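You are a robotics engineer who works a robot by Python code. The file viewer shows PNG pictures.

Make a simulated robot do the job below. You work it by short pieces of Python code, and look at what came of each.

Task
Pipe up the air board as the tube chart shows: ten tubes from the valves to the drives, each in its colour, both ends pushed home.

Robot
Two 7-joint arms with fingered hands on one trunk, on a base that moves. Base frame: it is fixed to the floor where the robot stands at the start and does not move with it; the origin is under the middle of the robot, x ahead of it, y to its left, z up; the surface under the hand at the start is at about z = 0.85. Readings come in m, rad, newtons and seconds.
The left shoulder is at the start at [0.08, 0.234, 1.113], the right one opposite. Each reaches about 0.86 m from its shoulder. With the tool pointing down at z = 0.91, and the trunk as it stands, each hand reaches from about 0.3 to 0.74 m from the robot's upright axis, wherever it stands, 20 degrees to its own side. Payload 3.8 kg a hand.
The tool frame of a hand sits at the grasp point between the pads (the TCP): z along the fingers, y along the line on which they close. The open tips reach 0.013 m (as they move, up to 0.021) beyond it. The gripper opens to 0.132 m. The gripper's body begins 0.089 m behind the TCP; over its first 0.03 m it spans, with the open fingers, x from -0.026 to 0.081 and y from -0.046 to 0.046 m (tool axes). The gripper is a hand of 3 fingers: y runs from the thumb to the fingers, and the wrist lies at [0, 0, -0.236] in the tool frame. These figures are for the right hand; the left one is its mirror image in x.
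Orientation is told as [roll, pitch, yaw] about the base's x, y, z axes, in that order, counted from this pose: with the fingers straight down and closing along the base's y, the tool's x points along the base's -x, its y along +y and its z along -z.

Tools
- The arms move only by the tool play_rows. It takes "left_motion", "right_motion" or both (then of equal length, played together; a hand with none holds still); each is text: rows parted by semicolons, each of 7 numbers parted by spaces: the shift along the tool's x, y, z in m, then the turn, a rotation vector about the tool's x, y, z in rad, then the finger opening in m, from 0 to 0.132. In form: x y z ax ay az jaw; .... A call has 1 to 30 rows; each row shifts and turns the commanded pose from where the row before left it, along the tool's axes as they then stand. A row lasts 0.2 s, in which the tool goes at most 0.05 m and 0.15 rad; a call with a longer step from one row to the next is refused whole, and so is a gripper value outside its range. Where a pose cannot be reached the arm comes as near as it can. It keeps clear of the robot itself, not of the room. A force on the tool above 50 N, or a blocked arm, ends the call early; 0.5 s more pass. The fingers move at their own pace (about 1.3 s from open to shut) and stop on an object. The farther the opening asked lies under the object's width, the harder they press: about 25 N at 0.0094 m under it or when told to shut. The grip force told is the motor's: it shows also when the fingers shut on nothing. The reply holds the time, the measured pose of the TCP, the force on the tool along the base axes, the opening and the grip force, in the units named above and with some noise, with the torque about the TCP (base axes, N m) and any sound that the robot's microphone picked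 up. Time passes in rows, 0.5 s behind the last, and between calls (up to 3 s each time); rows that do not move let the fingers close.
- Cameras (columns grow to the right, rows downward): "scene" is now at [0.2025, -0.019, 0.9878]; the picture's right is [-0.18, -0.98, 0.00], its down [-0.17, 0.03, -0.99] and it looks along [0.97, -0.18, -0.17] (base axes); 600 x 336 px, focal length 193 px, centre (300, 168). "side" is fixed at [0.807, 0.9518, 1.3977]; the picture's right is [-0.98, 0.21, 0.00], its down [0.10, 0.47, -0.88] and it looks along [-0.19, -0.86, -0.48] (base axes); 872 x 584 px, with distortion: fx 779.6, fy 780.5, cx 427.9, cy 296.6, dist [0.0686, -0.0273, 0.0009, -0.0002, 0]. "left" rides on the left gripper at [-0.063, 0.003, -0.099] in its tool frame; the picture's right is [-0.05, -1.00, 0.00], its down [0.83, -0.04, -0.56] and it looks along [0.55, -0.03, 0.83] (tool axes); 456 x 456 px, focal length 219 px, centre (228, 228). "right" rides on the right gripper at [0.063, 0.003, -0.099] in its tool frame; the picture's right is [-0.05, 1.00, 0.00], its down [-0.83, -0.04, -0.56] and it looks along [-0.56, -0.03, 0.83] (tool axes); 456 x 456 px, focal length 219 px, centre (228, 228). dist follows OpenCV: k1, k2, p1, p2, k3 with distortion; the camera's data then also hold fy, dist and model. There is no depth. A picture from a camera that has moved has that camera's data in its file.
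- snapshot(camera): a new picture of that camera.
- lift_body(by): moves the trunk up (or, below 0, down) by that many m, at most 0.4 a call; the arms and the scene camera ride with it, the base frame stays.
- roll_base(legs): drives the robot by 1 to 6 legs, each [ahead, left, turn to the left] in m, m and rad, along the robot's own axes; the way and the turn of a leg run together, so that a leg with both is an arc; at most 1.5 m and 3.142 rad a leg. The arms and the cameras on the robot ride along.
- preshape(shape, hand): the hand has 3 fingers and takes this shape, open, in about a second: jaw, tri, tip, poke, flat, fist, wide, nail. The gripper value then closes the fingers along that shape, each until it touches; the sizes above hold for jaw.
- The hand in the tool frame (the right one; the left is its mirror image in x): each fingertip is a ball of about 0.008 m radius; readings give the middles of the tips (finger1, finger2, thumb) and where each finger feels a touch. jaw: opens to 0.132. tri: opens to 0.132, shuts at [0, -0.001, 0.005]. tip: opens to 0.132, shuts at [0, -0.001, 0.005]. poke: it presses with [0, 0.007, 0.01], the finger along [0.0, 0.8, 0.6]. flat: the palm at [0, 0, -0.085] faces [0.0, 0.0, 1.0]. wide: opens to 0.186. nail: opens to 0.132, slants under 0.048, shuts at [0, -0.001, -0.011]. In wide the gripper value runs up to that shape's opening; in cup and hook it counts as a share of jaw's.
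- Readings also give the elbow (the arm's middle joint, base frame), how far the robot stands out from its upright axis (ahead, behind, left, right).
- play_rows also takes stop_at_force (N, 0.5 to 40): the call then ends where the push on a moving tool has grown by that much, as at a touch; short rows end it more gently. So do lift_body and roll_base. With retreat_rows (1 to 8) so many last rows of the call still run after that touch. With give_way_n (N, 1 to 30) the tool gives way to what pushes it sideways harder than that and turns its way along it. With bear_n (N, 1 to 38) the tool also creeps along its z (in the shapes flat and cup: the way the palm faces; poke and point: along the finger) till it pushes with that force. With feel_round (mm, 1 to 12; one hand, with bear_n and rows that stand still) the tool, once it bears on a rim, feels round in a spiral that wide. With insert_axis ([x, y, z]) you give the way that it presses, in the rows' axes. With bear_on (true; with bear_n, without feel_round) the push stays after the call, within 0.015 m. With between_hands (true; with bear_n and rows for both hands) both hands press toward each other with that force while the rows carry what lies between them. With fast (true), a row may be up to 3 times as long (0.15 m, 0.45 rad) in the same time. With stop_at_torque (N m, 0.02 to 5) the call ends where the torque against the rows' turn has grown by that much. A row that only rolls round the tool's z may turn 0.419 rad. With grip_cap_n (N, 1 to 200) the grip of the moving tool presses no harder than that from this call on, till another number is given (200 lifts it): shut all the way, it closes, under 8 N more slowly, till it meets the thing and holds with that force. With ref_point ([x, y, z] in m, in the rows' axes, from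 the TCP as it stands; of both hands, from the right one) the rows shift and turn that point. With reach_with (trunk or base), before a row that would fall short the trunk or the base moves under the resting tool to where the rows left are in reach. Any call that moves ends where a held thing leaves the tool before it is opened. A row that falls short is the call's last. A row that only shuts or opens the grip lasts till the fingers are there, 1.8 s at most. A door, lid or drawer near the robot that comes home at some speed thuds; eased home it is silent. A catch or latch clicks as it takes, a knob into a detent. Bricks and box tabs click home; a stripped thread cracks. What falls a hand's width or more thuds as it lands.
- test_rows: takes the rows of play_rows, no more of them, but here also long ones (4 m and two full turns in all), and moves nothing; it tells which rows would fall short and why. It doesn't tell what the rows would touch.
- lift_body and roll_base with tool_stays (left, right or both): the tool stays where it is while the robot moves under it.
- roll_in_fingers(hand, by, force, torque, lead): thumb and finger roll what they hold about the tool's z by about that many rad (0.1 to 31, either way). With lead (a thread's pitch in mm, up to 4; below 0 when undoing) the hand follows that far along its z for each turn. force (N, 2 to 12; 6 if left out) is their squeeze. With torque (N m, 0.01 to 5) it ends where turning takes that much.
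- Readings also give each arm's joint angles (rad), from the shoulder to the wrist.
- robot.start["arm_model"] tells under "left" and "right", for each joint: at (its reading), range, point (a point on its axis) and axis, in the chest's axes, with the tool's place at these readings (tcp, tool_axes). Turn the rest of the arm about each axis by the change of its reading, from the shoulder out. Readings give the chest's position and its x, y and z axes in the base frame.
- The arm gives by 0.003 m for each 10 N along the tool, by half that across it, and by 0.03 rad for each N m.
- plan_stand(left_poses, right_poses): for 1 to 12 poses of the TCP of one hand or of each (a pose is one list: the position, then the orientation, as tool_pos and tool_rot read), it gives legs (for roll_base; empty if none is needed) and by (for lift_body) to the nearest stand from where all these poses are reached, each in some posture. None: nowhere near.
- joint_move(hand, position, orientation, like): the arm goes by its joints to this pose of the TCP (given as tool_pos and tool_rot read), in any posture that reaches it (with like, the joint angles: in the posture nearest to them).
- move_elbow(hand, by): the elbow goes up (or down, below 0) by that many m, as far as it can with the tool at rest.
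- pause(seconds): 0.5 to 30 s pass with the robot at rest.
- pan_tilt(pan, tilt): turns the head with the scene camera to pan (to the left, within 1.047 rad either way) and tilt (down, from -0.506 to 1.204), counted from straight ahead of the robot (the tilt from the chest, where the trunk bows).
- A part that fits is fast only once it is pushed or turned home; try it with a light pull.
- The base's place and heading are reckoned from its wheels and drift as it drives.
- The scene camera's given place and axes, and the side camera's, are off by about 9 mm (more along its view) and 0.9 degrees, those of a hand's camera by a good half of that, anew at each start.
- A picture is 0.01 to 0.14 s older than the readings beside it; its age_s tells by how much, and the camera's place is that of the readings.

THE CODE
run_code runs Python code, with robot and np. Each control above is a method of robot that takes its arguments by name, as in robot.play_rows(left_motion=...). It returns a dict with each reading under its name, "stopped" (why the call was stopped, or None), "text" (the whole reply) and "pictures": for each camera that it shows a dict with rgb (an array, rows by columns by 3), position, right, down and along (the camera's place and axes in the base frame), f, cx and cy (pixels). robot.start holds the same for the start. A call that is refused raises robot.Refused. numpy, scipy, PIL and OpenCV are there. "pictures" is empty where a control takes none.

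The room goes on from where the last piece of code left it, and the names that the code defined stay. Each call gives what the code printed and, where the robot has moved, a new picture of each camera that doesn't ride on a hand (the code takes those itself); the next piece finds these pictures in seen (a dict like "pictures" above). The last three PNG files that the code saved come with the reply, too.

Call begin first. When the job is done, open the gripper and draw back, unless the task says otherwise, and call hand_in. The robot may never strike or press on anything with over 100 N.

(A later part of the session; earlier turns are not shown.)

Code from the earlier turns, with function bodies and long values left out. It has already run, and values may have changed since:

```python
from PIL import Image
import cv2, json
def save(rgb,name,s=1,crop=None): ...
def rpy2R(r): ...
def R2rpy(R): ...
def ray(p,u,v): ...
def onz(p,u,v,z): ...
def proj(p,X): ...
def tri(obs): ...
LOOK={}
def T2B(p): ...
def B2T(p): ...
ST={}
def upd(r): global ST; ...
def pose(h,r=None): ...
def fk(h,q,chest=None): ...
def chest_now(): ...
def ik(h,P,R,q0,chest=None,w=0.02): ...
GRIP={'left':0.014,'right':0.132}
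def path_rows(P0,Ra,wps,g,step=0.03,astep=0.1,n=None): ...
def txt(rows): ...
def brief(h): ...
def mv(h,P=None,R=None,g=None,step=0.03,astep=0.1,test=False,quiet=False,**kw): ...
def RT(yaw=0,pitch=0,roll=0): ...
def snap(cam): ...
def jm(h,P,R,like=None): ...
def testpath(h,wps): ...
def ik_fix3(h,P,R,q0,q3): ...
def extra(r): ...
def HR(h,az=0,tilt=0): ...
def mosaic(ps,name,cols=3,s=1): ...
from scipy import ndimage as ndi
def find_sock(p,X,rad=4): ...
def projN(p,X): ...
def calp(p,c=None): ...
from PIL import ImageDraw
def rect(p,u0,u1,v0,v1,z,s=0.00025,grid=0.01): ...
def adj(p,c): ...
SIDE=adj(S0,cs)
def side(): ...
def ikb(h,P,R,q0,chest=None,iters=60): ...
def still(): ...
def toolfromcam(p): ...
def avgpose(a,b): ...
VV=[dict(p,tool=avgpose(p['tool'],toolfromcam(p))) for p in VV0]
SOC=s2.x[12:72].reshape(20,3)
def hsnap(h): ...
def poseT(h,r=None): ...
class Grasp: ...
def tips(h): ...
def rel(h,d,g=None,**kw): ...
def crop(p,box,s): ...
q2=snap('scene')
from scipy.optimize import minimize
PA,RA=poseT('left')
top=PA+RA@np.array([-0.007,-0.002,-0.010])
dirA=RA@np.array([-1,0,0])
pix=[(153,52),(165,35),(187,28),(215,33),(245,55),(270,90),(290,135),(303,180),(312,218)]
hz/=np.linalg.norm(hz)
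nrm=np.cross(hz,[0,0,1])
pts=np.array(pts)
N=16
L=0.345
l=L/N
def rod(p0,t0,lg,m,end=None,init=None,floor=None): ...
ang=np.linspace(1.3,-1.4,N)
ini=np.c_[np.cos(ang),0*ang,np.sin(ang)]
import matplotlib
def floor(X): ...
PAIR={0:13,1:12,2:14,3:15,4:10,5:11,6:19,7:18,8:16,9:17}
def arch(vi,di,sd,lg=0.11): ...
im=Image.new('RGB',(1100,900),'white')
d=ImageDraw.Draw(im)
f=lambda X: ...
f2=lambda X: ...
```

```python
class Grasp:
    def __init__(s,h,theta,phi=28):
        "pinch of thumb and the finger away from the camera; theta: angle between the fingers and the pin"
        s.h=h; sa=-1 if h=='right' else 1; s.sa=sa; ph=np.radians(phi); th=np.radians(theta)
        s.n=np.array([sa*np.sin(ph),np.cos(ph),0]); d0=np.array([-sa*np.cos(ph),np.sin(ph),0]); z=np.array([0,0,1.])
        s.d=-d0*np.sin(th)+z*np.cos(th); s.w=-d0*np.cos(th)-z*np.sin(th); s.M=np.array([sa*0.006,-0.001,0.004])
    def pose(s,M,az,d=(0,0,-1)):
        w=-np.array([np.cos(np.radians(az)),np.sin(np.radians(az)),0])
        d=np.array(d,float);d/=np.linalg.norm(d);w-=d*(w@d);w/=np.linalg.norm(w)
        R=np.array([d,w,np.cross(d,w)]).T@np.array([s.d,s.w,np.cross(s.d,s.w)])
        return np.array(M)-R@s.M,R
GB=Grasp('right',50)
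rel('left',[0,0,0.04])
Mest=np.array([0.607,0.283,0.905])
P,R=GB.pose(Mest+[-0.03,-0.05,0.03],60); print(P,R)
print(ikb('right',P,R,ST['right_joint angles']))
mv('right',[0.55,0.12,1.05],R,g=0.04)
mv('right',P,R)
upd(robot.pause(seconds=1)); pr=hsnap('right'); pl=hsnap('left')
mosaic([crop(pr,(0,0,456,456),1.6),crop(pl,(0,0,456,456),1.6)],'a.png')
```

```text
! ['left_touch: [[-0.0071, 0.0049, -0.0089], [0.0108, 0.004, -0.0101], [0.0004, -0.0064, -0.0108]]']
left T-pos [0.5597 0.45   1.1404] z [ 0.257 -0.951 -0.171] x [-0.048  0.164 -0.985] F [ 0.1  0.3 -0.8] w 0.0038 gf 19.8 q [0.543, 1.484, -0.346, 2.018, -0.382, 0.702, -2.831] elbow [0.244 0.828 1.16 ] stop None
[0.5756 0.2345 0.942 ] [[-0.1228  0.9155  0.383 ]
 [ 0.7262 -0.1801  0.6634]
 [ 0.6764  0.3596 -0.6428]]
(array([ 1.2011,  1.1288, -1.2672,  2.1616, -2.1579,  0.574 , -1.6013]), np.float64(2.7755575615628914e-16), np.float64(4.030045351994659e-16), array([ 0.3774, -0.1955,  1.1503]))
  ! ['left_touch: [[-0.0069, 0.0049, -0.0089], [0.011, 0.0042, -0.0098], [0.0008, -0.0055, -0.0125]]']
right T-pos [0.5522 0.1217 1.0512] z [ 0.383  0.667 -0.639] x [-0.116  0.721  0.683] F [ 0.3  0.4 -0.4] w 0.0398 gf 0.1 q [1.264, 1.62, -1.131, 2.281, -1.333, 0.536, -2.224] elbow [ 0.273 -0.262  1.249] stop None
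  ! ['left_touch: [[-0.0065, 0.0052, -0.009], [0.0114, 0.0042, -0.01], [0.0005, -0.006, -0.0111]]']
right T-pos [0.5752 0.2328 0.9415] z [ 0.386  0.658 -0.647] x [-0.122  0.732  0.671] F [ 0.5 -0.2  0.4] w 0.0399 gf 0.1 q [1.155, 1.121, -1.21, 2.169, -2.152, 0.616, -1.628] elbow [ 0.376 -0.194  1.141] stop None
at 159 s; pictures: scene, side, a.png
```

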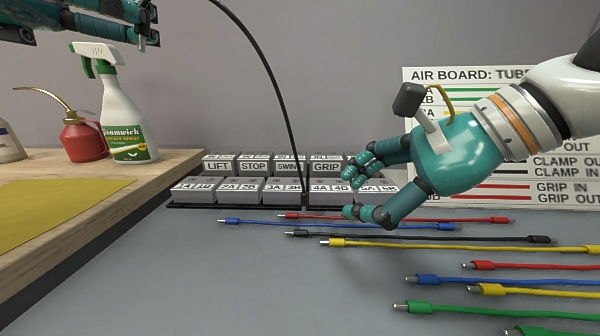

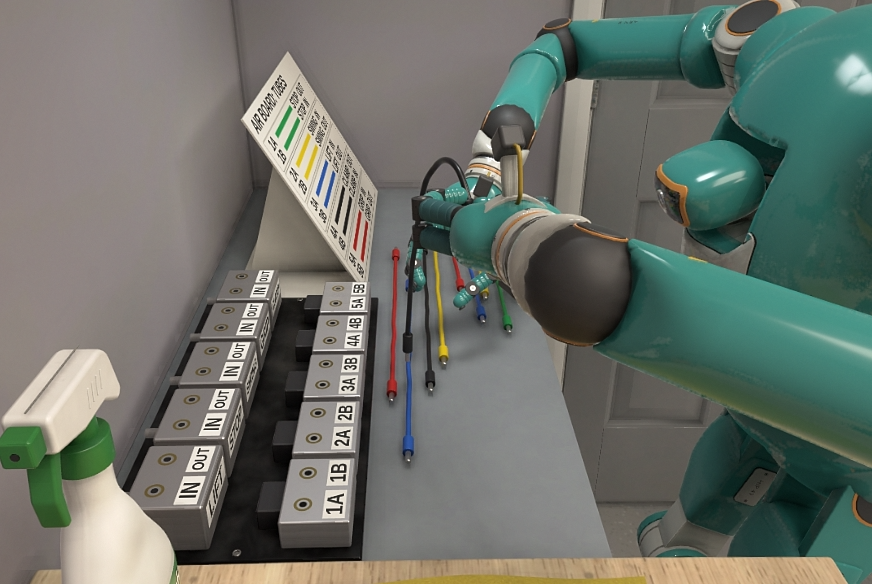

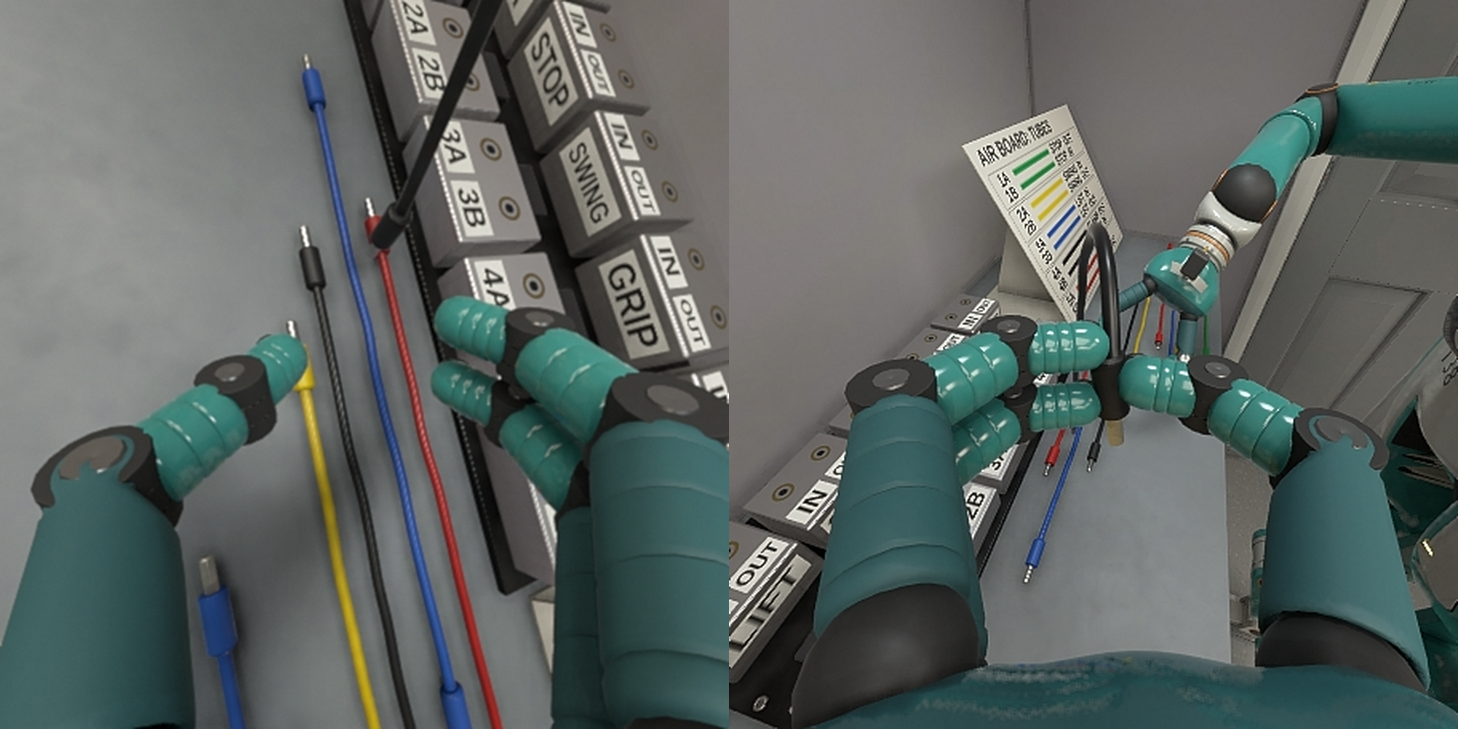

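```python
SL,SR,PL,PR=0.024,0.006,0.015,0.0024
def cylpts(c,d,a,b,r,n=24):
    e1=np.cross(d,[0.3,0.5,0.81]);e1/=np.linalg.norm(e1);e2=np.cross(d,e1);t=np.linspace(0,2*np.pi,n,endpoint=False)
    ring=r*(np.outer(np.cos(t),e1)+np.outer(np.sin(t),e2)); return np.vstack([c+a*d+ring,c+b*d+ring])
def hull(p,X): return cv2.convexHull(projN(p,X).astype(np.float32))[:,0]
def overlay(p,c=None,d=None,size=450,half=0.035,center=None,marks=()):
    cc=projN(p,c if center is None else center)[0]; dist=((c if center is None else center)-p['position'])@p['along']; hw=int(max(14,half*p['f']/dist))
    x0,y0=int(cc[0])-hw,int(cc[1])-hw; s=size/(2*hw)
    im=Image.fromarray(p['rgb']).crop((x0,y0,x0+2*hw,y0+2*hw)).resize((size,size),Image.LANCZOS); dr=ImageDraw.Draw(im)
    if d is not None:
        for X in(cylpts(c,d,-SL/2,SL/2,SR),cylpts(c,d,SL/2,SL/2+PL,PR)):
            H=(hull(p,X)-[x0,y0])*s; dr.line([tuple(x) for x in np.vstack([H,H[:1]])],fill=(255,0,255),width=1)
    for m in marks:
        x,y=(projN(p,m)[0]-[x0,y0])*s; dr.line([x-5,y,x+5,y],fill=(0,255,255)); dr.line([x,y-5,x,y+5],fill=(0,255,255))
    for k in range((x0//10+1)*10,x0+2*hw,10 if hw<45 else 20): dr.line([(k-x0)*s,0,(k-x0)*s,5],fill='yellow'); dr.text(((k-x0)*s-8,6),str(k),fill='yellow')
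    for k in range((y0//10+1)*10,y0+2*hw,10 if hw<45 else 20): dr.line([0,(k-y0)*s,5,(k-y0)*s],fill='yellow'); dr.text((7,(k-y0)*s-5),str(k),fill='yellow')
    return np.array(im)
def plugness(p,col):
    key='pn_'+col
    if key not in p:
        a=p['rgb'].astype(float); r,g,b=a[...,0],a[...,1],a[...,2]; s=r+g+b+30
        if col=='black': m=np.clip((85-a.max(-1))/35,0,1)*np.clip(1.6-(a.max(-1)-a.min(-1))/14,0,1)
        if col=='red': m=np.clip(((r-np.maximum(g,b))/s-0.03)/0.15,0,1)*np.clip(2-(g-b)/s/0.08,0,1)
        if col=='yellow': m=np.clip(((np.minimum(r,g)-b)/s-0.03)/0.15,0,1)
        if col=='blue': m=np.clip(((b-np.maximum(r,g))/s-0.03)/0.11,0,1)
        if col=='green': m=np.clip(((g-np.maximum(r,b))/s-0.03)/0.08,0,1)
        p[key]=m
    return p[key]
def silscore(p,col,c,d,sig):
    key='pn_%s_%.1f'%(col,sig)
    if key not in p: p[key]=ndi.gaussian_filter(plugness(p,col),sig)
    H=hull(p,cylpts(c,d,-SL/2,SL/2,SR)).astype(float); H=np.vstack([H,H[:1]])
    s=np.r_[0,np.cumsum(np.linalg.norm(np.diff(H,axis=0),axis=1))]; t=np.linspace(0,s[-1],80,endpoint=False)
    Q=np.c_[np.interp(t,s,H[:,0]),np.interp(t,s,H[:,1])]; T=np.roll(Q,-1,0)-np.roll(Q,1,0); Nn=np.c_[T[:,1],-T[:,0]]; Nn/=np.linalg.norm(Nn,axis=1)[:,None]+1e-9
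    if ((Q-Q.mean(0))*Nn).sum()<0: Nn=-Nn
    f=lambda X: ndi.map_coordinates(p[key],[X[:,1]-0.5,X[:,0]-0.5],order=1,mode='nearest')
    return np.mean(f(Q-Nn*max(sig,0.8))-f(Q+Nn*max(sig,0.8)))
def fitplug(views,col,c0,d0,sc=(0.01,0.01,0.01),sd=0.3,sigs=(2.0,0.7)):
    "sc: prior sigma of the centre (0 = fixed); sd: prior sigma of the direction"
    c0=np.array(c0,float); d0=np.array(d0,float)/np.linalg.norm(d0); sc=np.array(sc,float)
    e1=np.cross(d0,[0,0,1.]) if abs(d0[2])<0.9 else np.cross(d0,[0,1.,0]); e1/=np.linalg.norm(e1); e2=np.cross(d0,e1)
    sd=np.broadcast_to(sd,2)
    def un(x):
        d=d0+e1*x[3]*0.08*(sd[0]>0)+e2*x[4]*0.08*(sd[1]>0); return c0+x[:3]*0.001*(sc>0),d/np.linalg.norm(d)
    x=np.zeros(5)
    for sig in sigs:
        def cost(x):
            c,d=un(x); return -sum(silscore(p,col,c,d,sig) for p in views)+0.02*(np.sum((x[:3]*0.001/np.maximum(sc,1e-3))**2)+np.sum((x[3:]*0.08/np.maximum(sd,0.05))**2))
        x=minimize(cost,x,method='Nelder-Mead',options=dict(initial_simplex=x+np.vstack([np.zeros(5),np.eye(5)*sig]),xatol=0.02,fatol=1e-4,maxfev=700)).x
    c,d=un(x); return c,d,[round(float(silscore(p,col,c,d,0.7)),2) for p in views]
ps=side()
c,e=tri([(pr,242.5,142),(ps,407.5,343)]); print(c,e)
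c,d,scs=fitplug([pr,ps],'black',c,[0,0,-1],sd=0); print(c,d,scs)
mosaic([overlay(pr,c,d),overlay(ps,c,d)],'a.png')
```

```text
[0.6152 0.3042 0.9051] [array([ 1.1698, -0.0194]), array([0.666, 0.333])]
[0.6158 0.3041 0.9062] [ 0.  0. -1.] [0.33, 0.56]
at 159 s; pictures: a.png
```

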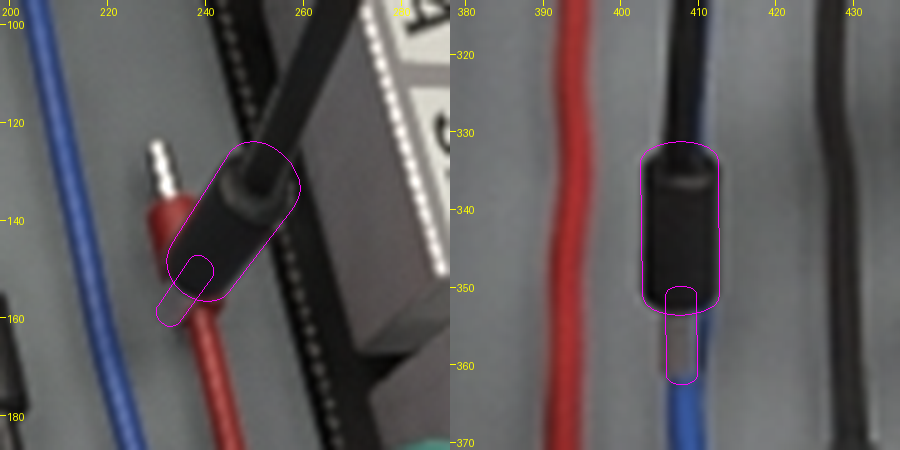

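```python
rel('left',[0,0,0.02],quiet=True); c=c+[0,0,0.02]
P,R=GB.pose(c+[0,0,0.002],60)
mv('right',P-R[:,2]*0.025,R,g=0.034,quiet=True)
upd(robot.pause(seconds=1)); pr=hsnap('right'); ps=side()
c,d,scs=fitplug([pr,ps],'black',c,[0,0,-1],sd=0); print(c,scs)
ims=[overlay(pr,c,d),overlay(ps,c,d)]
P,R=GB.pose(c+[0,0,0.002],60)
mv('right',P,R,step=0.008)
upd(robot.pause(seconds=0.5)); pr=hsnap('right'); ps=side()
c,d,scs=fitplug([pr,ps],'black',c,[0,0,-1],sd=0); print(c,scs); print(tips('right'))
P,R=poseT('right'); print('in tool',R.T@(c-P))
mosaic(ims+[overlay(pr,c,d),overlay(ps,c,d)],'a.png',2)
```

```text
[0.6151 0.3044 0.925 ] [0.35, 0.56]
  ! ['left_touch: [[-0.0068, 0.0043, -0.0088], [0.0117, 0.0041, -0.0105], [0.001, -0.0061, -0.0108]]']
right T-pos [0.6129 0.3059 0.9329] z [ 0.384  0.665 -0.64 ] x [-0.123  0.724  0.678] F [-0.3 -0.3  0.1] w 0.0359 gf 0.1 q [1.223, 0.86, -1.236, 1.951, -2.189, 0.66, -1.6] elbow [ 0.42  -0.132  1.115] stop None
[0.6151 0.3043 0.9248] [0.34, 0.56]
[[0.6359 0.3134 0.9462]
 [0.6391 0.2965 0.9303]
 [0.5909 0.3128 0.9211]]
in tool [-0.0068 -0.0005  0.0052]
at 164 s; pictures: scene, side, a.png
```

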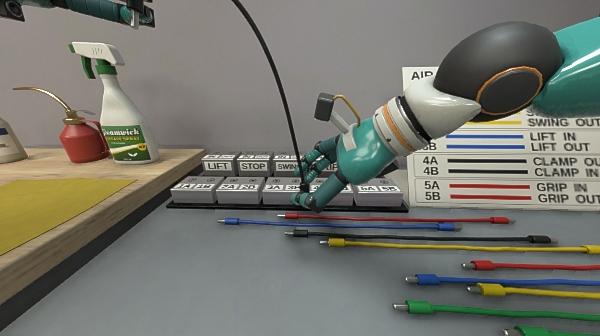

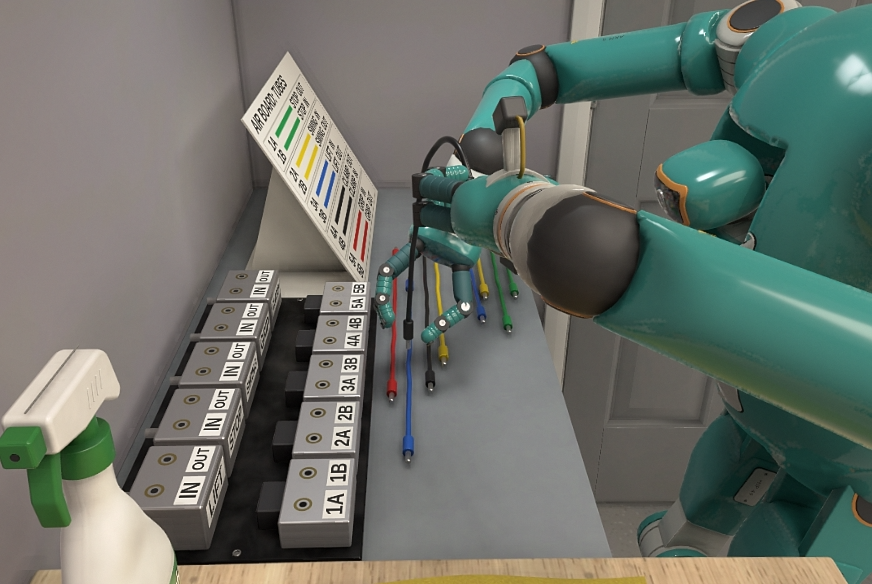

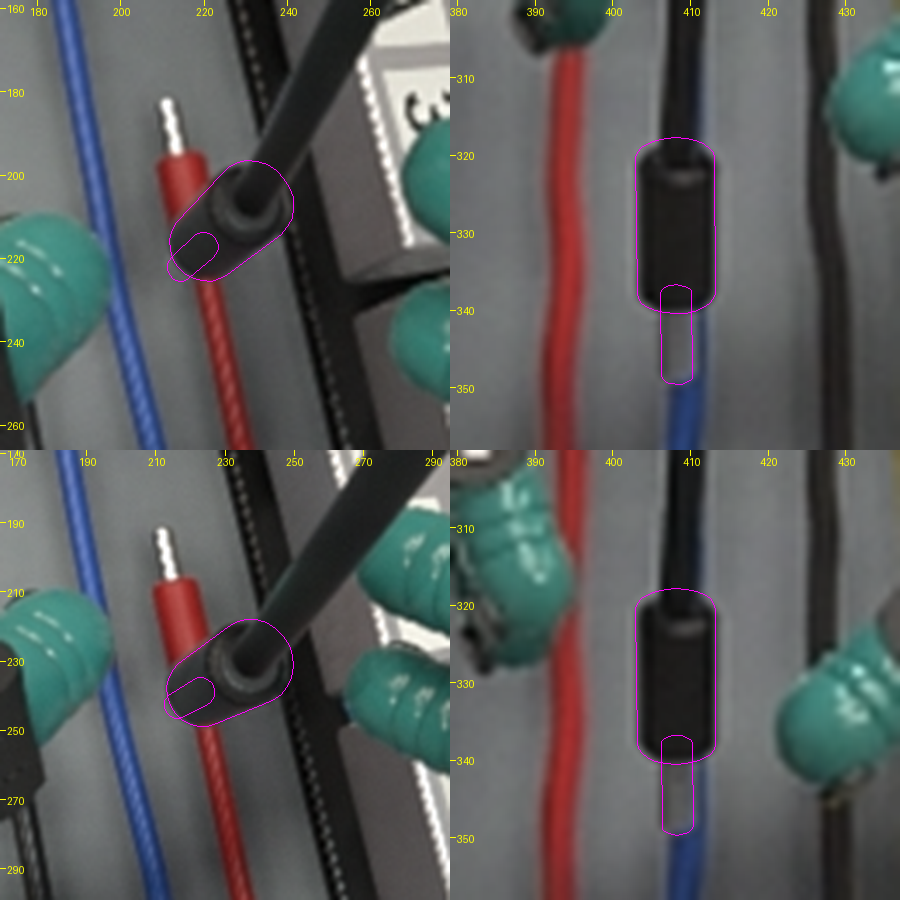

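```python
def grip(h,g,cap=None,n=1):
    GRIP[h]=g; kw={} if cap is None else {'grip_cap_n':cap}
    r=upd(robot.play_rows(**{h+'_motion':'; '.join(['0 0 0 0 0 0 %.5f'%g]*n)},**kw))
    print('  grip',h,'w',r[h+'_grip_width'],'gf',r[h+'_grasp_force'],'touch',r.get(h+'_touch'),'tips',r[h+'_fingertips']); return r
grip('right',0.018); grip('right',0.0,5,3)
pr=hsnap('right'); ps=side(); c1,d1,scs=fitplug([pr,ps],'black',c,[0,0,-1]); print(c1,d1,scs); ims=[overlay(pr,c1,d1),overlay(ps,c1,d1)]
grip('right',0.0,14,3)
pr=hsnap('right'); ps=side(); c1,d1,scs=fitplug([pr,ps],'black',c,[0,0,-1]); print(c1,d1,scs)
mosaic(ims+[overlay(pr,c1,d1),overlay(ps,c1,d1)],'a.png',2)
```

```text
grip right w 0.019 gf 0.1 touch None tips [[0.012, 0.0172, 0.0048], [-0.0119, 0.017, 0.0044], [-0.0008, -0.0183, 0.0044]]
  grip right w 0.0042 gf 5.2 touch [None, [-0.0084, 0.0048, 0.0045], [-0.0029, -0.0054, 0.0035]] tips [[0.0121, 0.0059, 0.0044], [-0.0116, 0.011, 0.0046], [0.0001, -0.0121, 0.0038]]
[0.6153 0.3039 0.9253] [ 0.0672 -0.0342 -0.9972] [0.36, 0.2]
  grip right w 0.0031 gf 6.1 touch [None, [-0.009, 0.0056, 0.0047], [-0.003, -0.0055, 0.0043]] tips [[0.0121, 0.0059, 0.0044], [-0.0125, 0.0109, 0.0065], [-0.0002, -0.0109, 0.0037]]
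[0.6166 0.3037 0.9255] [ 0.0992  0.0312 -0.9946] [0.33, 0.16]
at 167 s; pictures: scene, side, a.png
```

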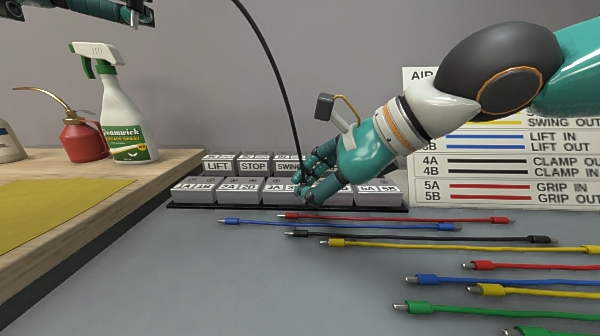

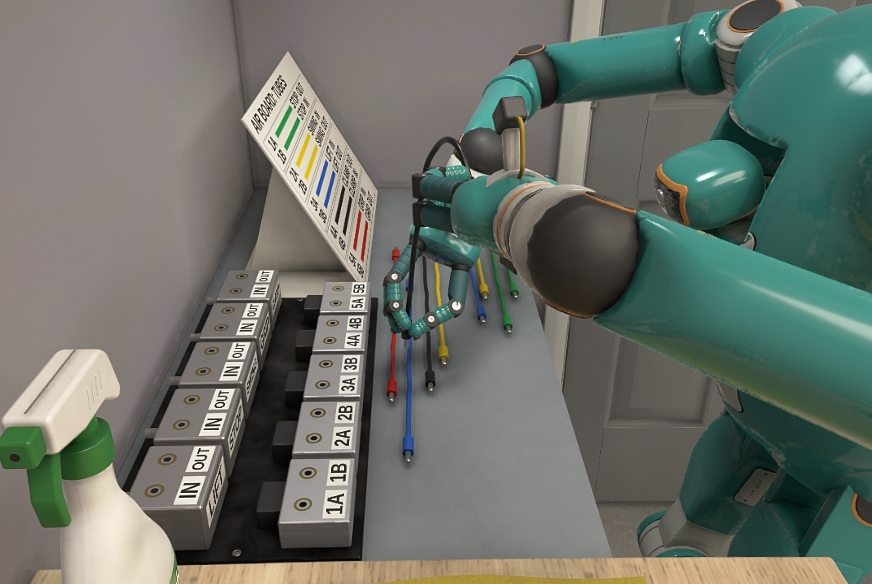

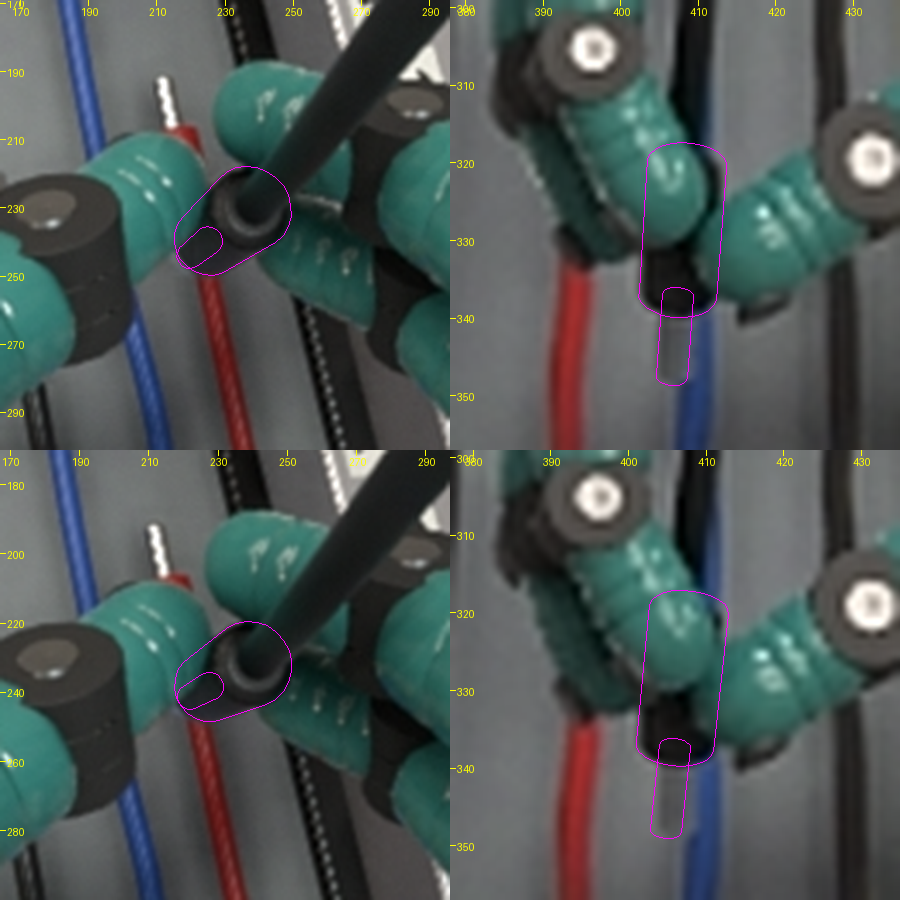

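```python
grip('right',0.0,25,6)
def mv2(PL=None,RL=None,PRr=None,RR=None,step=0.03,astep=0.1,quiet=False,test=False,**kw):
    l0,r0=poseT('left'),poseT('right')
    tl=(l0[0] if PL is None else np.array(PL,float),l0[1] if RL is None else RL); tr=(r0[0] if PRr is None else np.array(PRr,float),r0[1] if RR is None else RR)
    if test: step,astep=0.1,0.3
    n=max(len(path_rows(*l0,[tl],0,step,astep)),len(path_rows(*r0,[tr],0,step,astep)))
    a=path_rows(*l0,[tl],GRIP['left'],n=n); b=path_rows(*r0,[tr],GRIP['right'],n=n)
    if test: return robot.test_rows(left_motion=txt(a),right_motion=txt(b))['text']
    for i in range(0,n,30):
        r=upd(robot.play_rows(left_motion=txt(a[i:i+30]),right_motion=txt(b[i:i+30]),**kw)); e=extra(r)
        if e and not quiet: print('  !',e)
        if r['stopped']: break
    if not quiet: print(brief('left'));print(brief('right'))
    return r
dd=np.array([-0.06,0.04,-0.035])
mv2(poseT('left')[0]+dd,None,poseT('right')[0]+dd,None)
def cen(h,G): P,R=poseT(h); return P+R@(G.M+G.d*0.002)
def look(h,G,cams=('side','scene'),half=0.035):
    cc=cen(h,G); dd=poseT(h)[1]@G.d; vs=[hsnap(h)]+[side() if k=='side' else snap(k) for k in cams]
    return [overlay(p,cc,dd,half=half,size=380) for p in vs]
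ims=look('right',GB)
r=rel('right',[0,0,-0.025],step=0.001,stop_at_force=3)
ims+=look('right',GB)
mosaic(ims,'a.png',3)
```

```text
grip right w 0.0022 gf 11.0 touch [None, [-0.0108, 0.0074, 0.0045], [-0.0034, -0.0047, 0.0026]] tips [[0.0129, 0.0021, 0.0025], [-0.0117, 0.0125, 0.0063], [0.0, -0.009, 0.0038]]
  ! ['left_touch: [[-0.0074, 0.0053, -0.0082], [0.0108, 0.0042, -0.0104], [0.0011, -0.0061, -0.0101]]', 'right_touch: [-, [-0.0102, 0.0077, 0.0049], [-0.0031, -0.0038, 0.0033]]']
left T-pos [0.4995 0.4899 1.125 ] z [ 0.258 -0.952 -0.168] x [-0.046  0.161 -0.986] F [ 0.1  0.7 -0.2] w 0.0037 gf 19.9 q [0.052, 1.314, 0.199, 2.117, -0.593, 0.883, -2.683] elbow [0.169 0.831 1.102] stop None
right T-pos [0.554  0.3448 0.8981] z [ 0.382  0.664 -0.642] x [-0.122  0.725  0.678] F [-0.2 -0.  -0.2] w 0.0022 gf 11.2 q [1.096, 0.73, -1.225, 2.065, -2.492, 0.813, -1.407] elbow [ 0.416 -0.106  1.061] stop None
  ! ['left_touch: [[-0.0069, 0.0049, -0.0086], [0.0111, 0.0042, -0.0094], [0.0015, -0.0061, -0.0096]]', 'right_touch: [-, [-0.0099, 0.007, 0.0044], [-0.0027, -0.003, 0.0036]]', "stopped in row 17 (right hand): the force on the tool changed by as much as was asked; the commanded pose now lies on the row's line, as far along as the tool got"]
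right T-pos [0.5539 0.3449 0.884 ] z [ 0.384  0.664 -0.642] x [-0.121  0.726  0.677] F [-0.2 -1.1  1.1] w 0.0022 gf 15.0 q [1.072, 0.717, -1.237, 2.04, -2.519, 0.792, -1.415] elbow [ 0.413 -0.105  1.053] stop stopped in row 17 (right hand): the force on the tool changed by as much as was asked; the commanded pose now lies on the row's line, as far along as the tool got
at 174 s; pictures: scene, side, a.png
```

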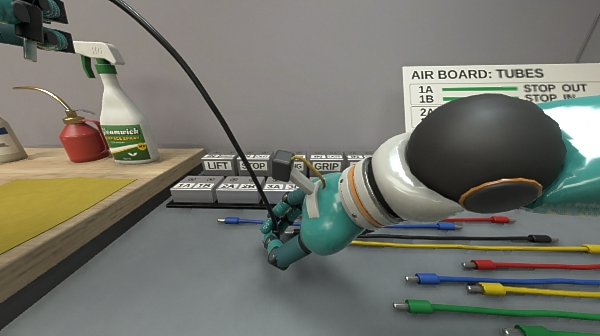

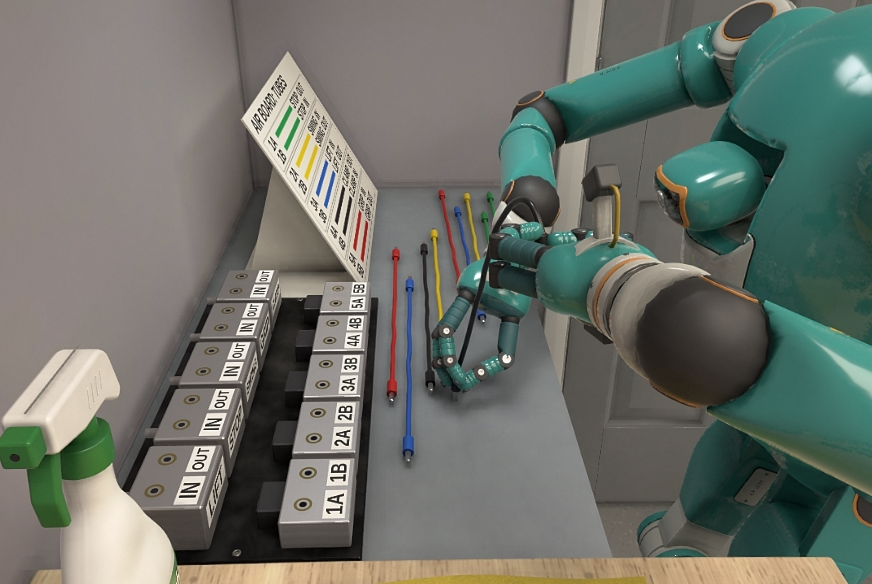

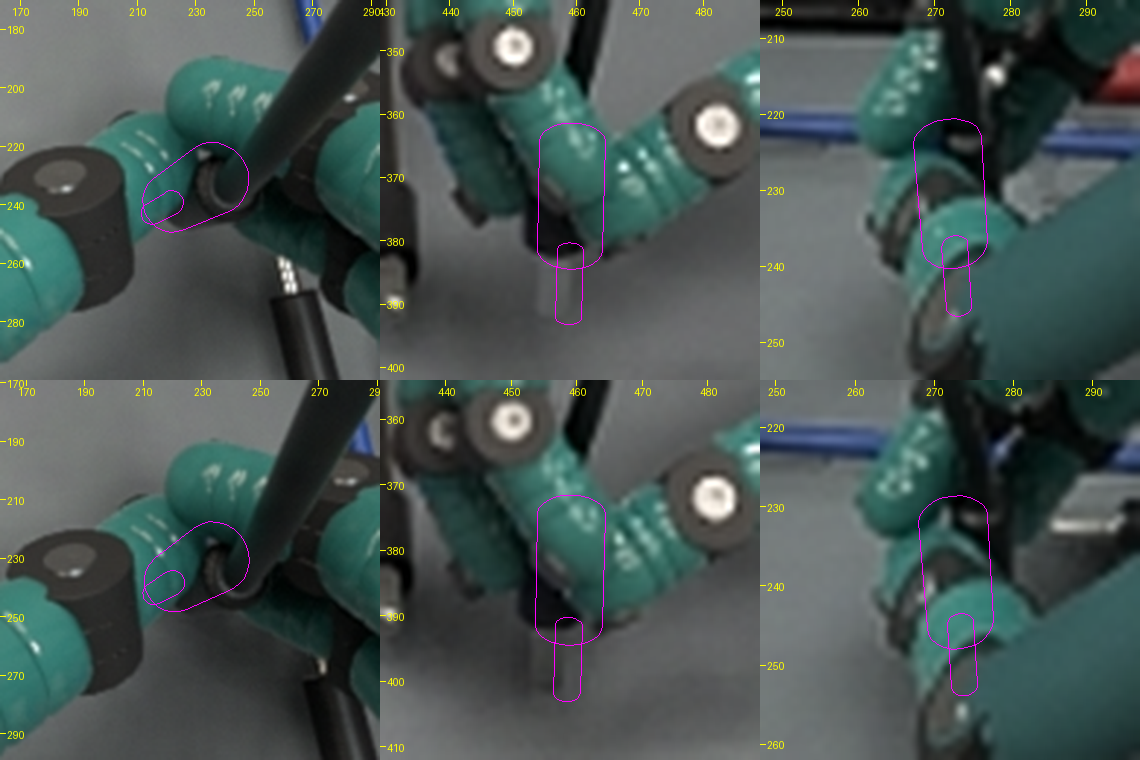

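```python
def mf(h,t=0.6):
    r=upd(robot.pause(seconds=t)); return B2T(r[h+'_mean force'])
grip('right',0.0,14,1)
for i in range(6):
    rel('right',[0,0,-0.001],quiet=True); f=mf('right'); print(poseT('right')[0],f.round(1),ST['right_grasp_force'],ST.get('right_touch'))
    if f[2]>12: break
ims=look('right',GB)
mosaic(ims,'a.png',3)
```

```text
grip right w 0.0012 gf 7.2 touch [None, [-0.0102, 0.0066, 0.005], [-0.0045, -0.0036, 0.0027]] tips [[0.0118, 0.0028, 0.0039], [-0.0117, 0.0125, 0.0063], [0.0, -0.0089, 0.0035]]
[0.554  0.3445 0.884 ] [-0.3  0.7  2.4] 13.5 [None, [-0.0101, 0.0071, 0.0055], [-0.0029, -0.0033, 0.0019]]
[0.5538 0.3446 0.8825] [0.3 0.4 2.4] 12.1 [None, [-0.0109, 0.0072, 0.004], [-0.0018, -0.0031, 0.0025]]
[0.5542 0.344  0.881 ] [0.2 0.4 0.5] 13.8 None
[0.5543 0.3441 0.8812] [-0.2 -0.3  0. ] 13.8 None
[0.5543 0.3441 0.8811] [0.3 0.  0.3] 14.3 None
[0.5538 0.3446 0.8798] [-0.2  0.3  0.1] 13.5 None
at 182 s; pictures: scene, side, a.png
```

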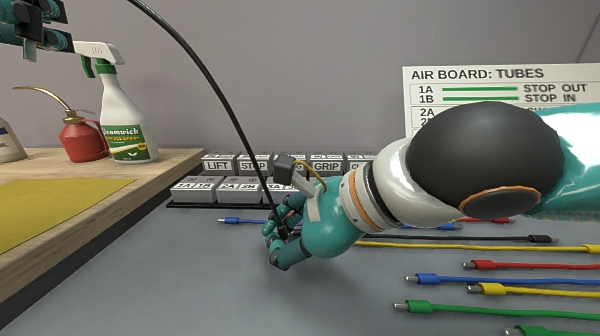

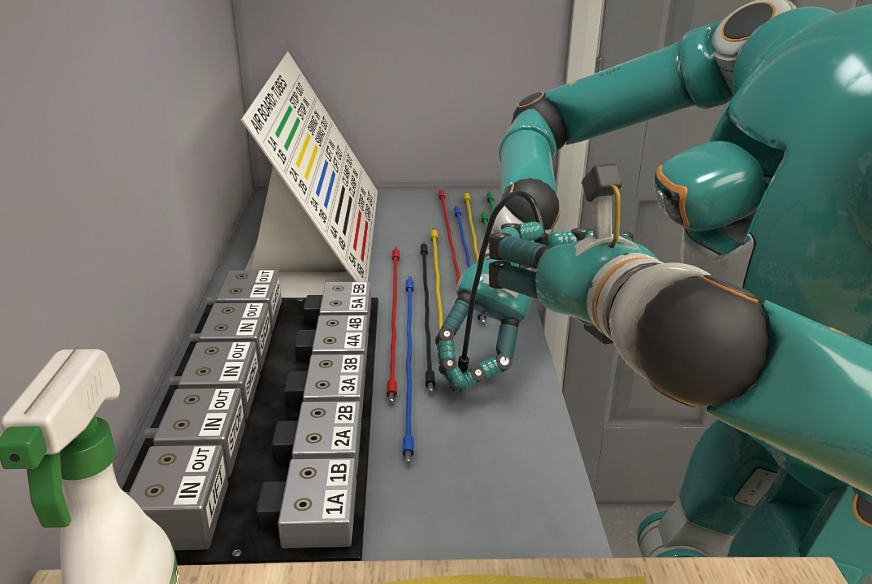

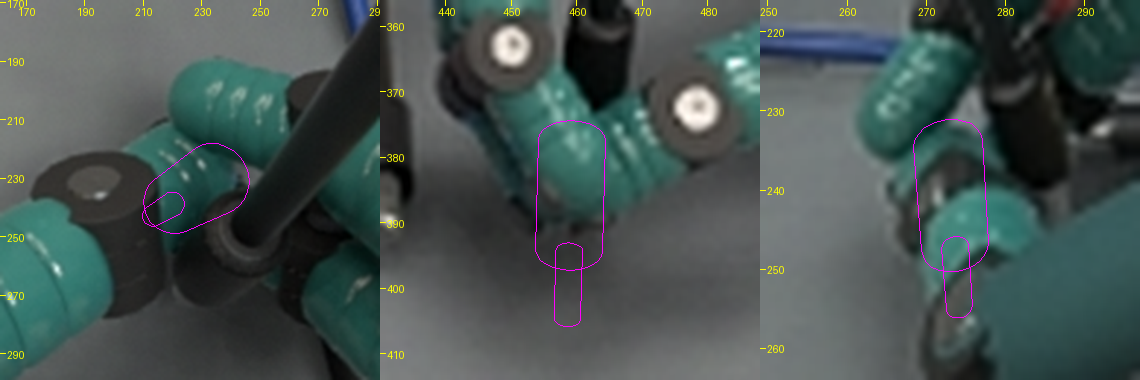

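```python
rel('right',[0,0,0.01],quiet=True)
grip('right',0.04,200,3)
rel('left',[0.02,0,0.045],quiet=True)
P,R=poseT('right'); mv('right',P-R[:,2]*0.06+[0,0,0.02],R,quiet=True)
class G3:
    def __init__(s,h,theta,shape='jaw'):
        "three-point grasp; M lies on the plug axis at the thumb; theta: angle between fingers and pin"
        s.h=h; sa=-1 if h=='right' else 1; th=np.radians(theta); s.theta=theta
        s.d=np.array([sa*np.sin(th),0,np.cos(th)]); s.w=np.array([sa*np.cos(th),0,-np.sin(th)]); s.M=np.array([0,-0.001,0.0045 if shape=='jaw' else -0.010])
    pose=Grasp.pose
GB=G3('right',70)
P,R=GB.pose([0.56,0.29,0.95],55); print(ikb('right',P,R,ST['right_joint angles'])); print(mv('right',P,R,test=True))
mv('right',P,R)
upd(robot.pause(seconds=1)); pr=hsnap('right'); ps=side()
save(pr['rgb'],'a.png',1.6)
```

```text
grip right w 0.0401 gf 0.0 touch None tips [[0.0122, 0.0281, 0.0044], [-0.0122, 0.028, 0.0052], [0.0003, -0.0293, 0.0037]]
(array([ 0.4969,  0.681 , -0.6631,  2.2211, -2.5189,  0.723 , -1.3724]), np.float64(1.121055149643392e-05), np.float64(2.48892894734277e-05), array([ 0.2822, -0.1408,  0.9462]))
every row is in reach
right fingertips at the last pose, as now bent (base frame): [[0.631, 0.152, 0.96], [0.625, 0.147, 0.937], [0.589, 0.19, 0.949]]
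  ! ['left_touch: [[-0.0067, 0.0055, -0.0105], [0.0109, 0.0038, -0.0096], [0.0014, -0.006, -0.0097]]']
right T-pos [0.5591 0.2869 0.9517] z [ 0.537  0.772 -0.339] x [0.191 0.28  0.941] F [ 0.9 -0.1 -0.2] w 0.0401 gf 0.0 q [0.635, 0.822, -0.841, 2.225, -2.663, 0.609, -1.093] elbow [ 0.313 -0.169  0.988] stop None
at 191 s; pictures: scene, side, a.png
```

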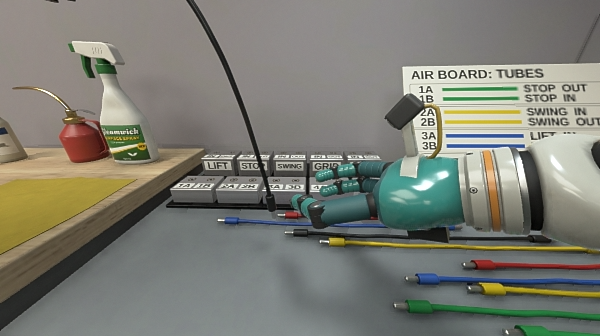

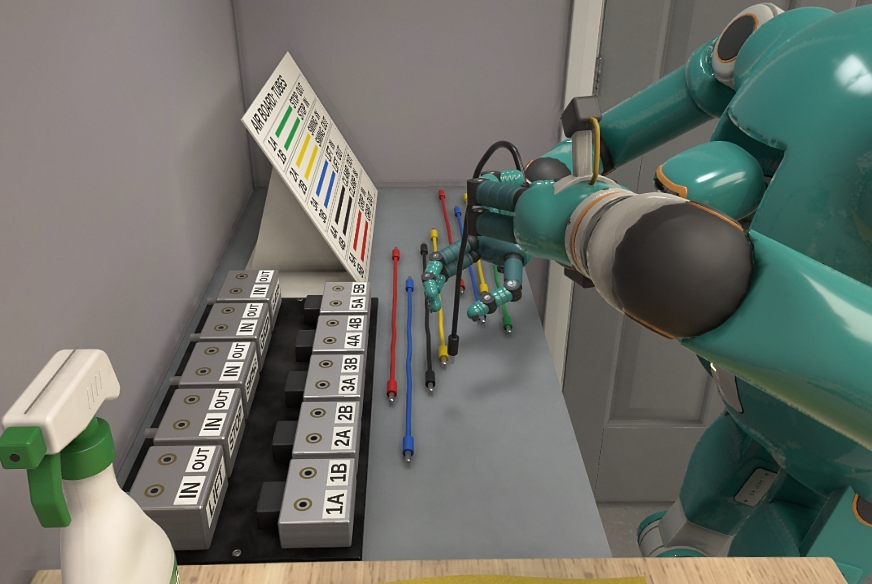

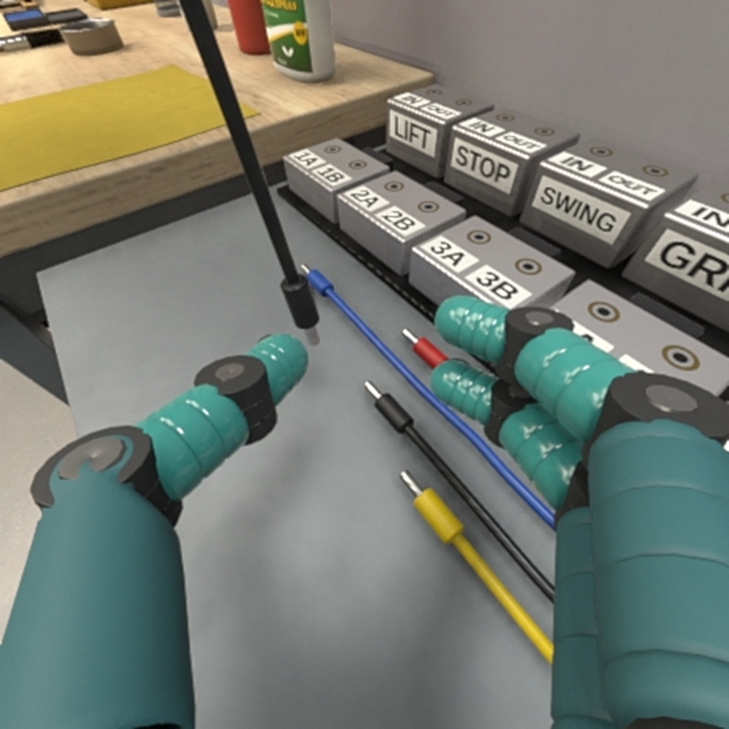

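```python
c,e=tri([(pr,300/1.6,303/1.6),(ps,453.5,345)]); print(c,e)
c,d,scs=fitplug([pr,ps],'black',c,[0,0,-1],sd=0); print(c,d,scs)
P,R=GB.pose(c+[0,0,0.005],55)
mv('right',P-R[:,2]*0.025,R,g=0.03,quiet=True)
mv('right',P,R,step=0.008,quiet=True)
upd(robot.pause(seconds=0.5)); pr=hsnap('right'); ps=side()
c,d,scs=fitplug([pr,ps],'black',c,[0,0,-1],sd=0); P,R=poseT('right'); print(c,scs,'in tool',R.T@(c-P),'want',GB.M+GB.d*0.005)
ims=[overlay(pr,c,d,380),overlay(ps,c,d,380)]
P,R=GB.pose(c+[0,0,0.005],55); mv('right',P,R,g=0.016,quiet=True)
grip('right',0.0,5,3)
pr=hsnap('right'); ps=side(); ims+=[overlay(pr,c,d,380),overlay(ps,c,d,380)]
grip('right',0.0,15,8)
pr=hsnap('right'); ps=side(); ims+=[overlay(pr,c,d,380),overlay(ps,c,d,380)]
mosaic(ims[0::2]+ims[1::2],'a.png',3)
```

```text
[0.5624 0.3465 0.9292] [array([ 0.6815, -0.3506]), array([0.469 , 0.1173])]
[0.5628 0.3467 0.9295] [ 0.  0. -1.] [0.41, 0.47]
[0.5636 0.3463 0.9299] [0.35, 0.45] in tool [-0.0056  0.0017  0.0061] want [-0.0047 -0.001   0.0062]
  grip right w 0.0073 gf 4.8 touch [[0.0069, 0.0064, 0.0057], [-0.0102, 0.0044, 0.0086], [0.0001, -0.0056, 0.0049]] tips [[0.0118, 0.0122, 0.0051], [-0.0127, 0.0111, 0.005], [0.0006, -0.0122, 0.0045]]
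  grip right w 0.0056 gf 15.2 touch [[0.0086, 0.0056, 0.0056], [-0.0099, 0.0038, 0.0068], [-0.0005, -0.0051, 0.0054]] tips [[0.0116, 0.0103, 0.005], [-0.0121, 0.0094, 0.0052], [-0.0002, -0.0113, 0.0042]]
at 197 s; pictures: scene, side, a.png
```

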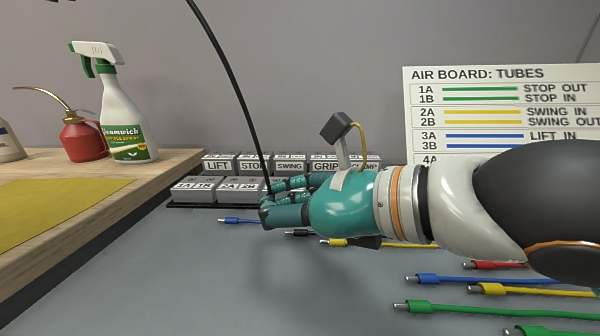

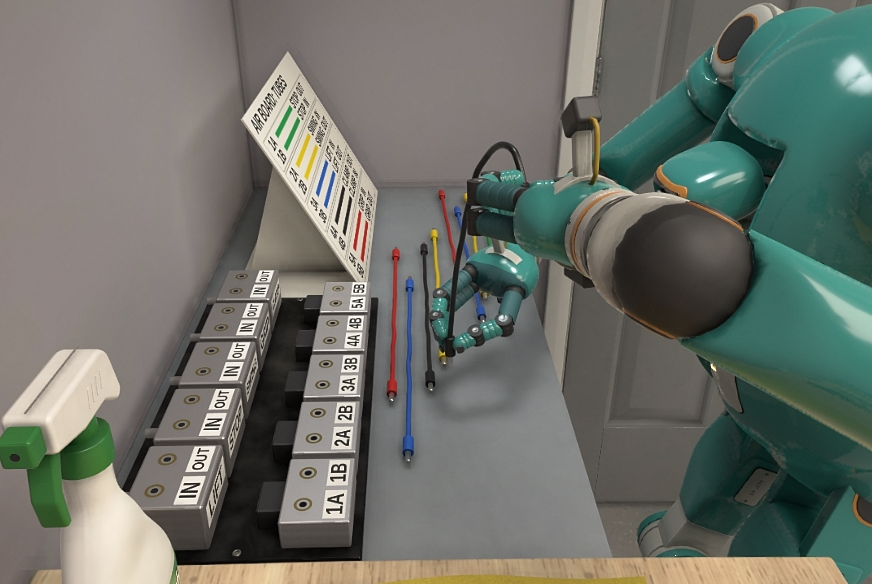

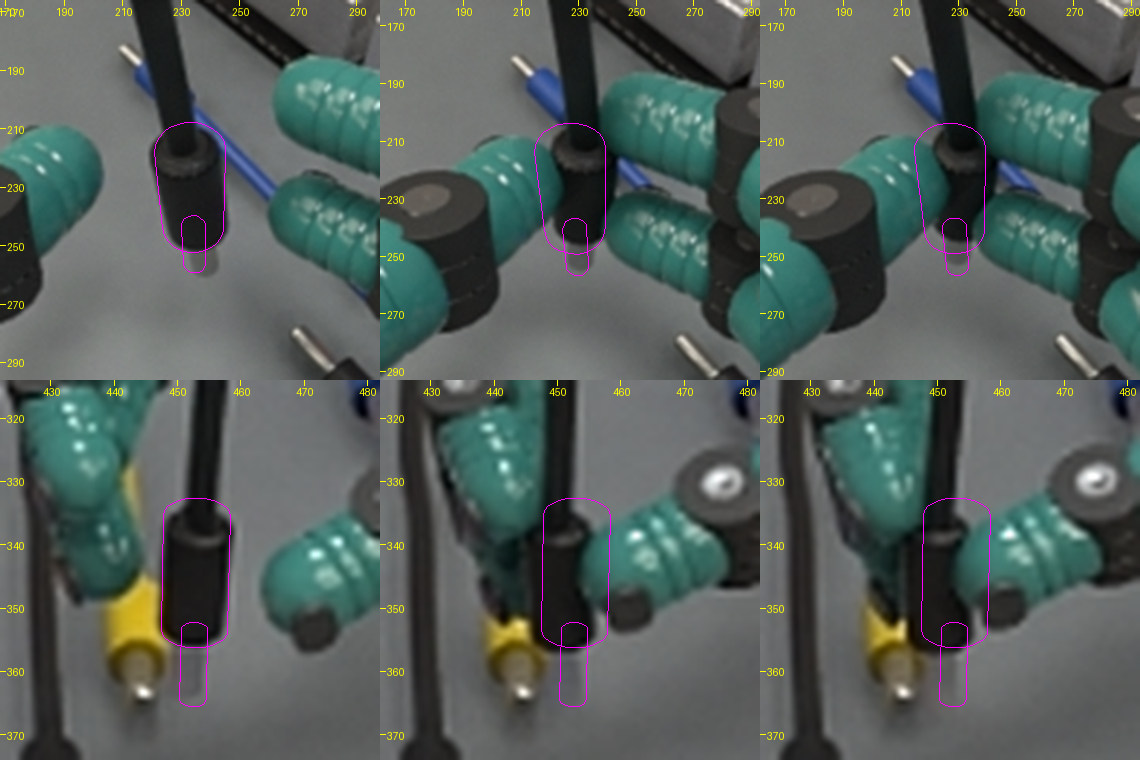

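```python
VLc=[calp(p) for p in VV[:6]];VRc=[calp(p) for p in VV[6:]]
print('chart TL',tri([(SIDE,242,121),(pl,145.6,91.3)]))
print('chart BL',onz(VLc[2],358,202,0.85),onz(VRc[3],293,354,0.85),onz(SIDE,362,281,0.85))
print('bench front corner',onz(LOOK[(0.9,0.2)],228,166,0.92),B2T(onz(LOOK[(0.9,0.2)],228,166,0.92)))
print('bench edge',[onz(SIDE,u,v,0.92) for u,v in[(830,557),(400,560),(10,565)]])
print('bottle base',onz(VLc[0],41,196,0.93),onz(VRc[2],60,88,0.92))
print('bottle top',tri([(SIDE,60,352),(q2,108,43)]), tri([(SIDE,48,520),(q2,85,75)]))
print('back wall',onz(VLc[0],200,134,0.85),onz(VLc[1],300,161,0.85))
mosaic([crop(VLc[2],(250,0,456,250),2.4),crop(VRc[5],(250,0,456,250),2.4)],'a.png')
rect(VLc[2],0.66,0.92,0.0,0.2,0.85,0.0004,0.02).save('b.png')
```

```text
chart TL (array([0.8317, 0.0941, 1.1141]), [array([ 0.0599, -1.1202]), array([-0.0415,  0.8084])])
chart BL [0.6826 0.0781 0.85  ] [0.6928 0.0703 0.85  ] [0.6907 0.0371 0.85  ]
bench front corner [0.3163 0.4104 0.92  ] [0.2261 0.4662 0.92  ]
bench edge [array([0.2755, 0.6435, 0.92  ]), array([0.6156, 0.6497, 0.92  ]), array([0.9182, 0.65  , 0.92  ])]
bottle base [0.7893 0.6784 0.93  ] [0.7754 0.6815 0.92  ]
bottle top (array([0.7926, 0.7361, 1.1637]), [array([ 3.0448, 10.2992]), array([ 0.8198, -2.6568])]) (array([0.7817, 0.802 , 1.1035]), [array([ 8.4917, 15.7511]), array([ 2.4194, -3.2927])])
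back wall [0.9126 0.4983 0.85  ] [0.9172 0.2571 0.85  ]
at 197 s; pictures: a.png, b.png
```

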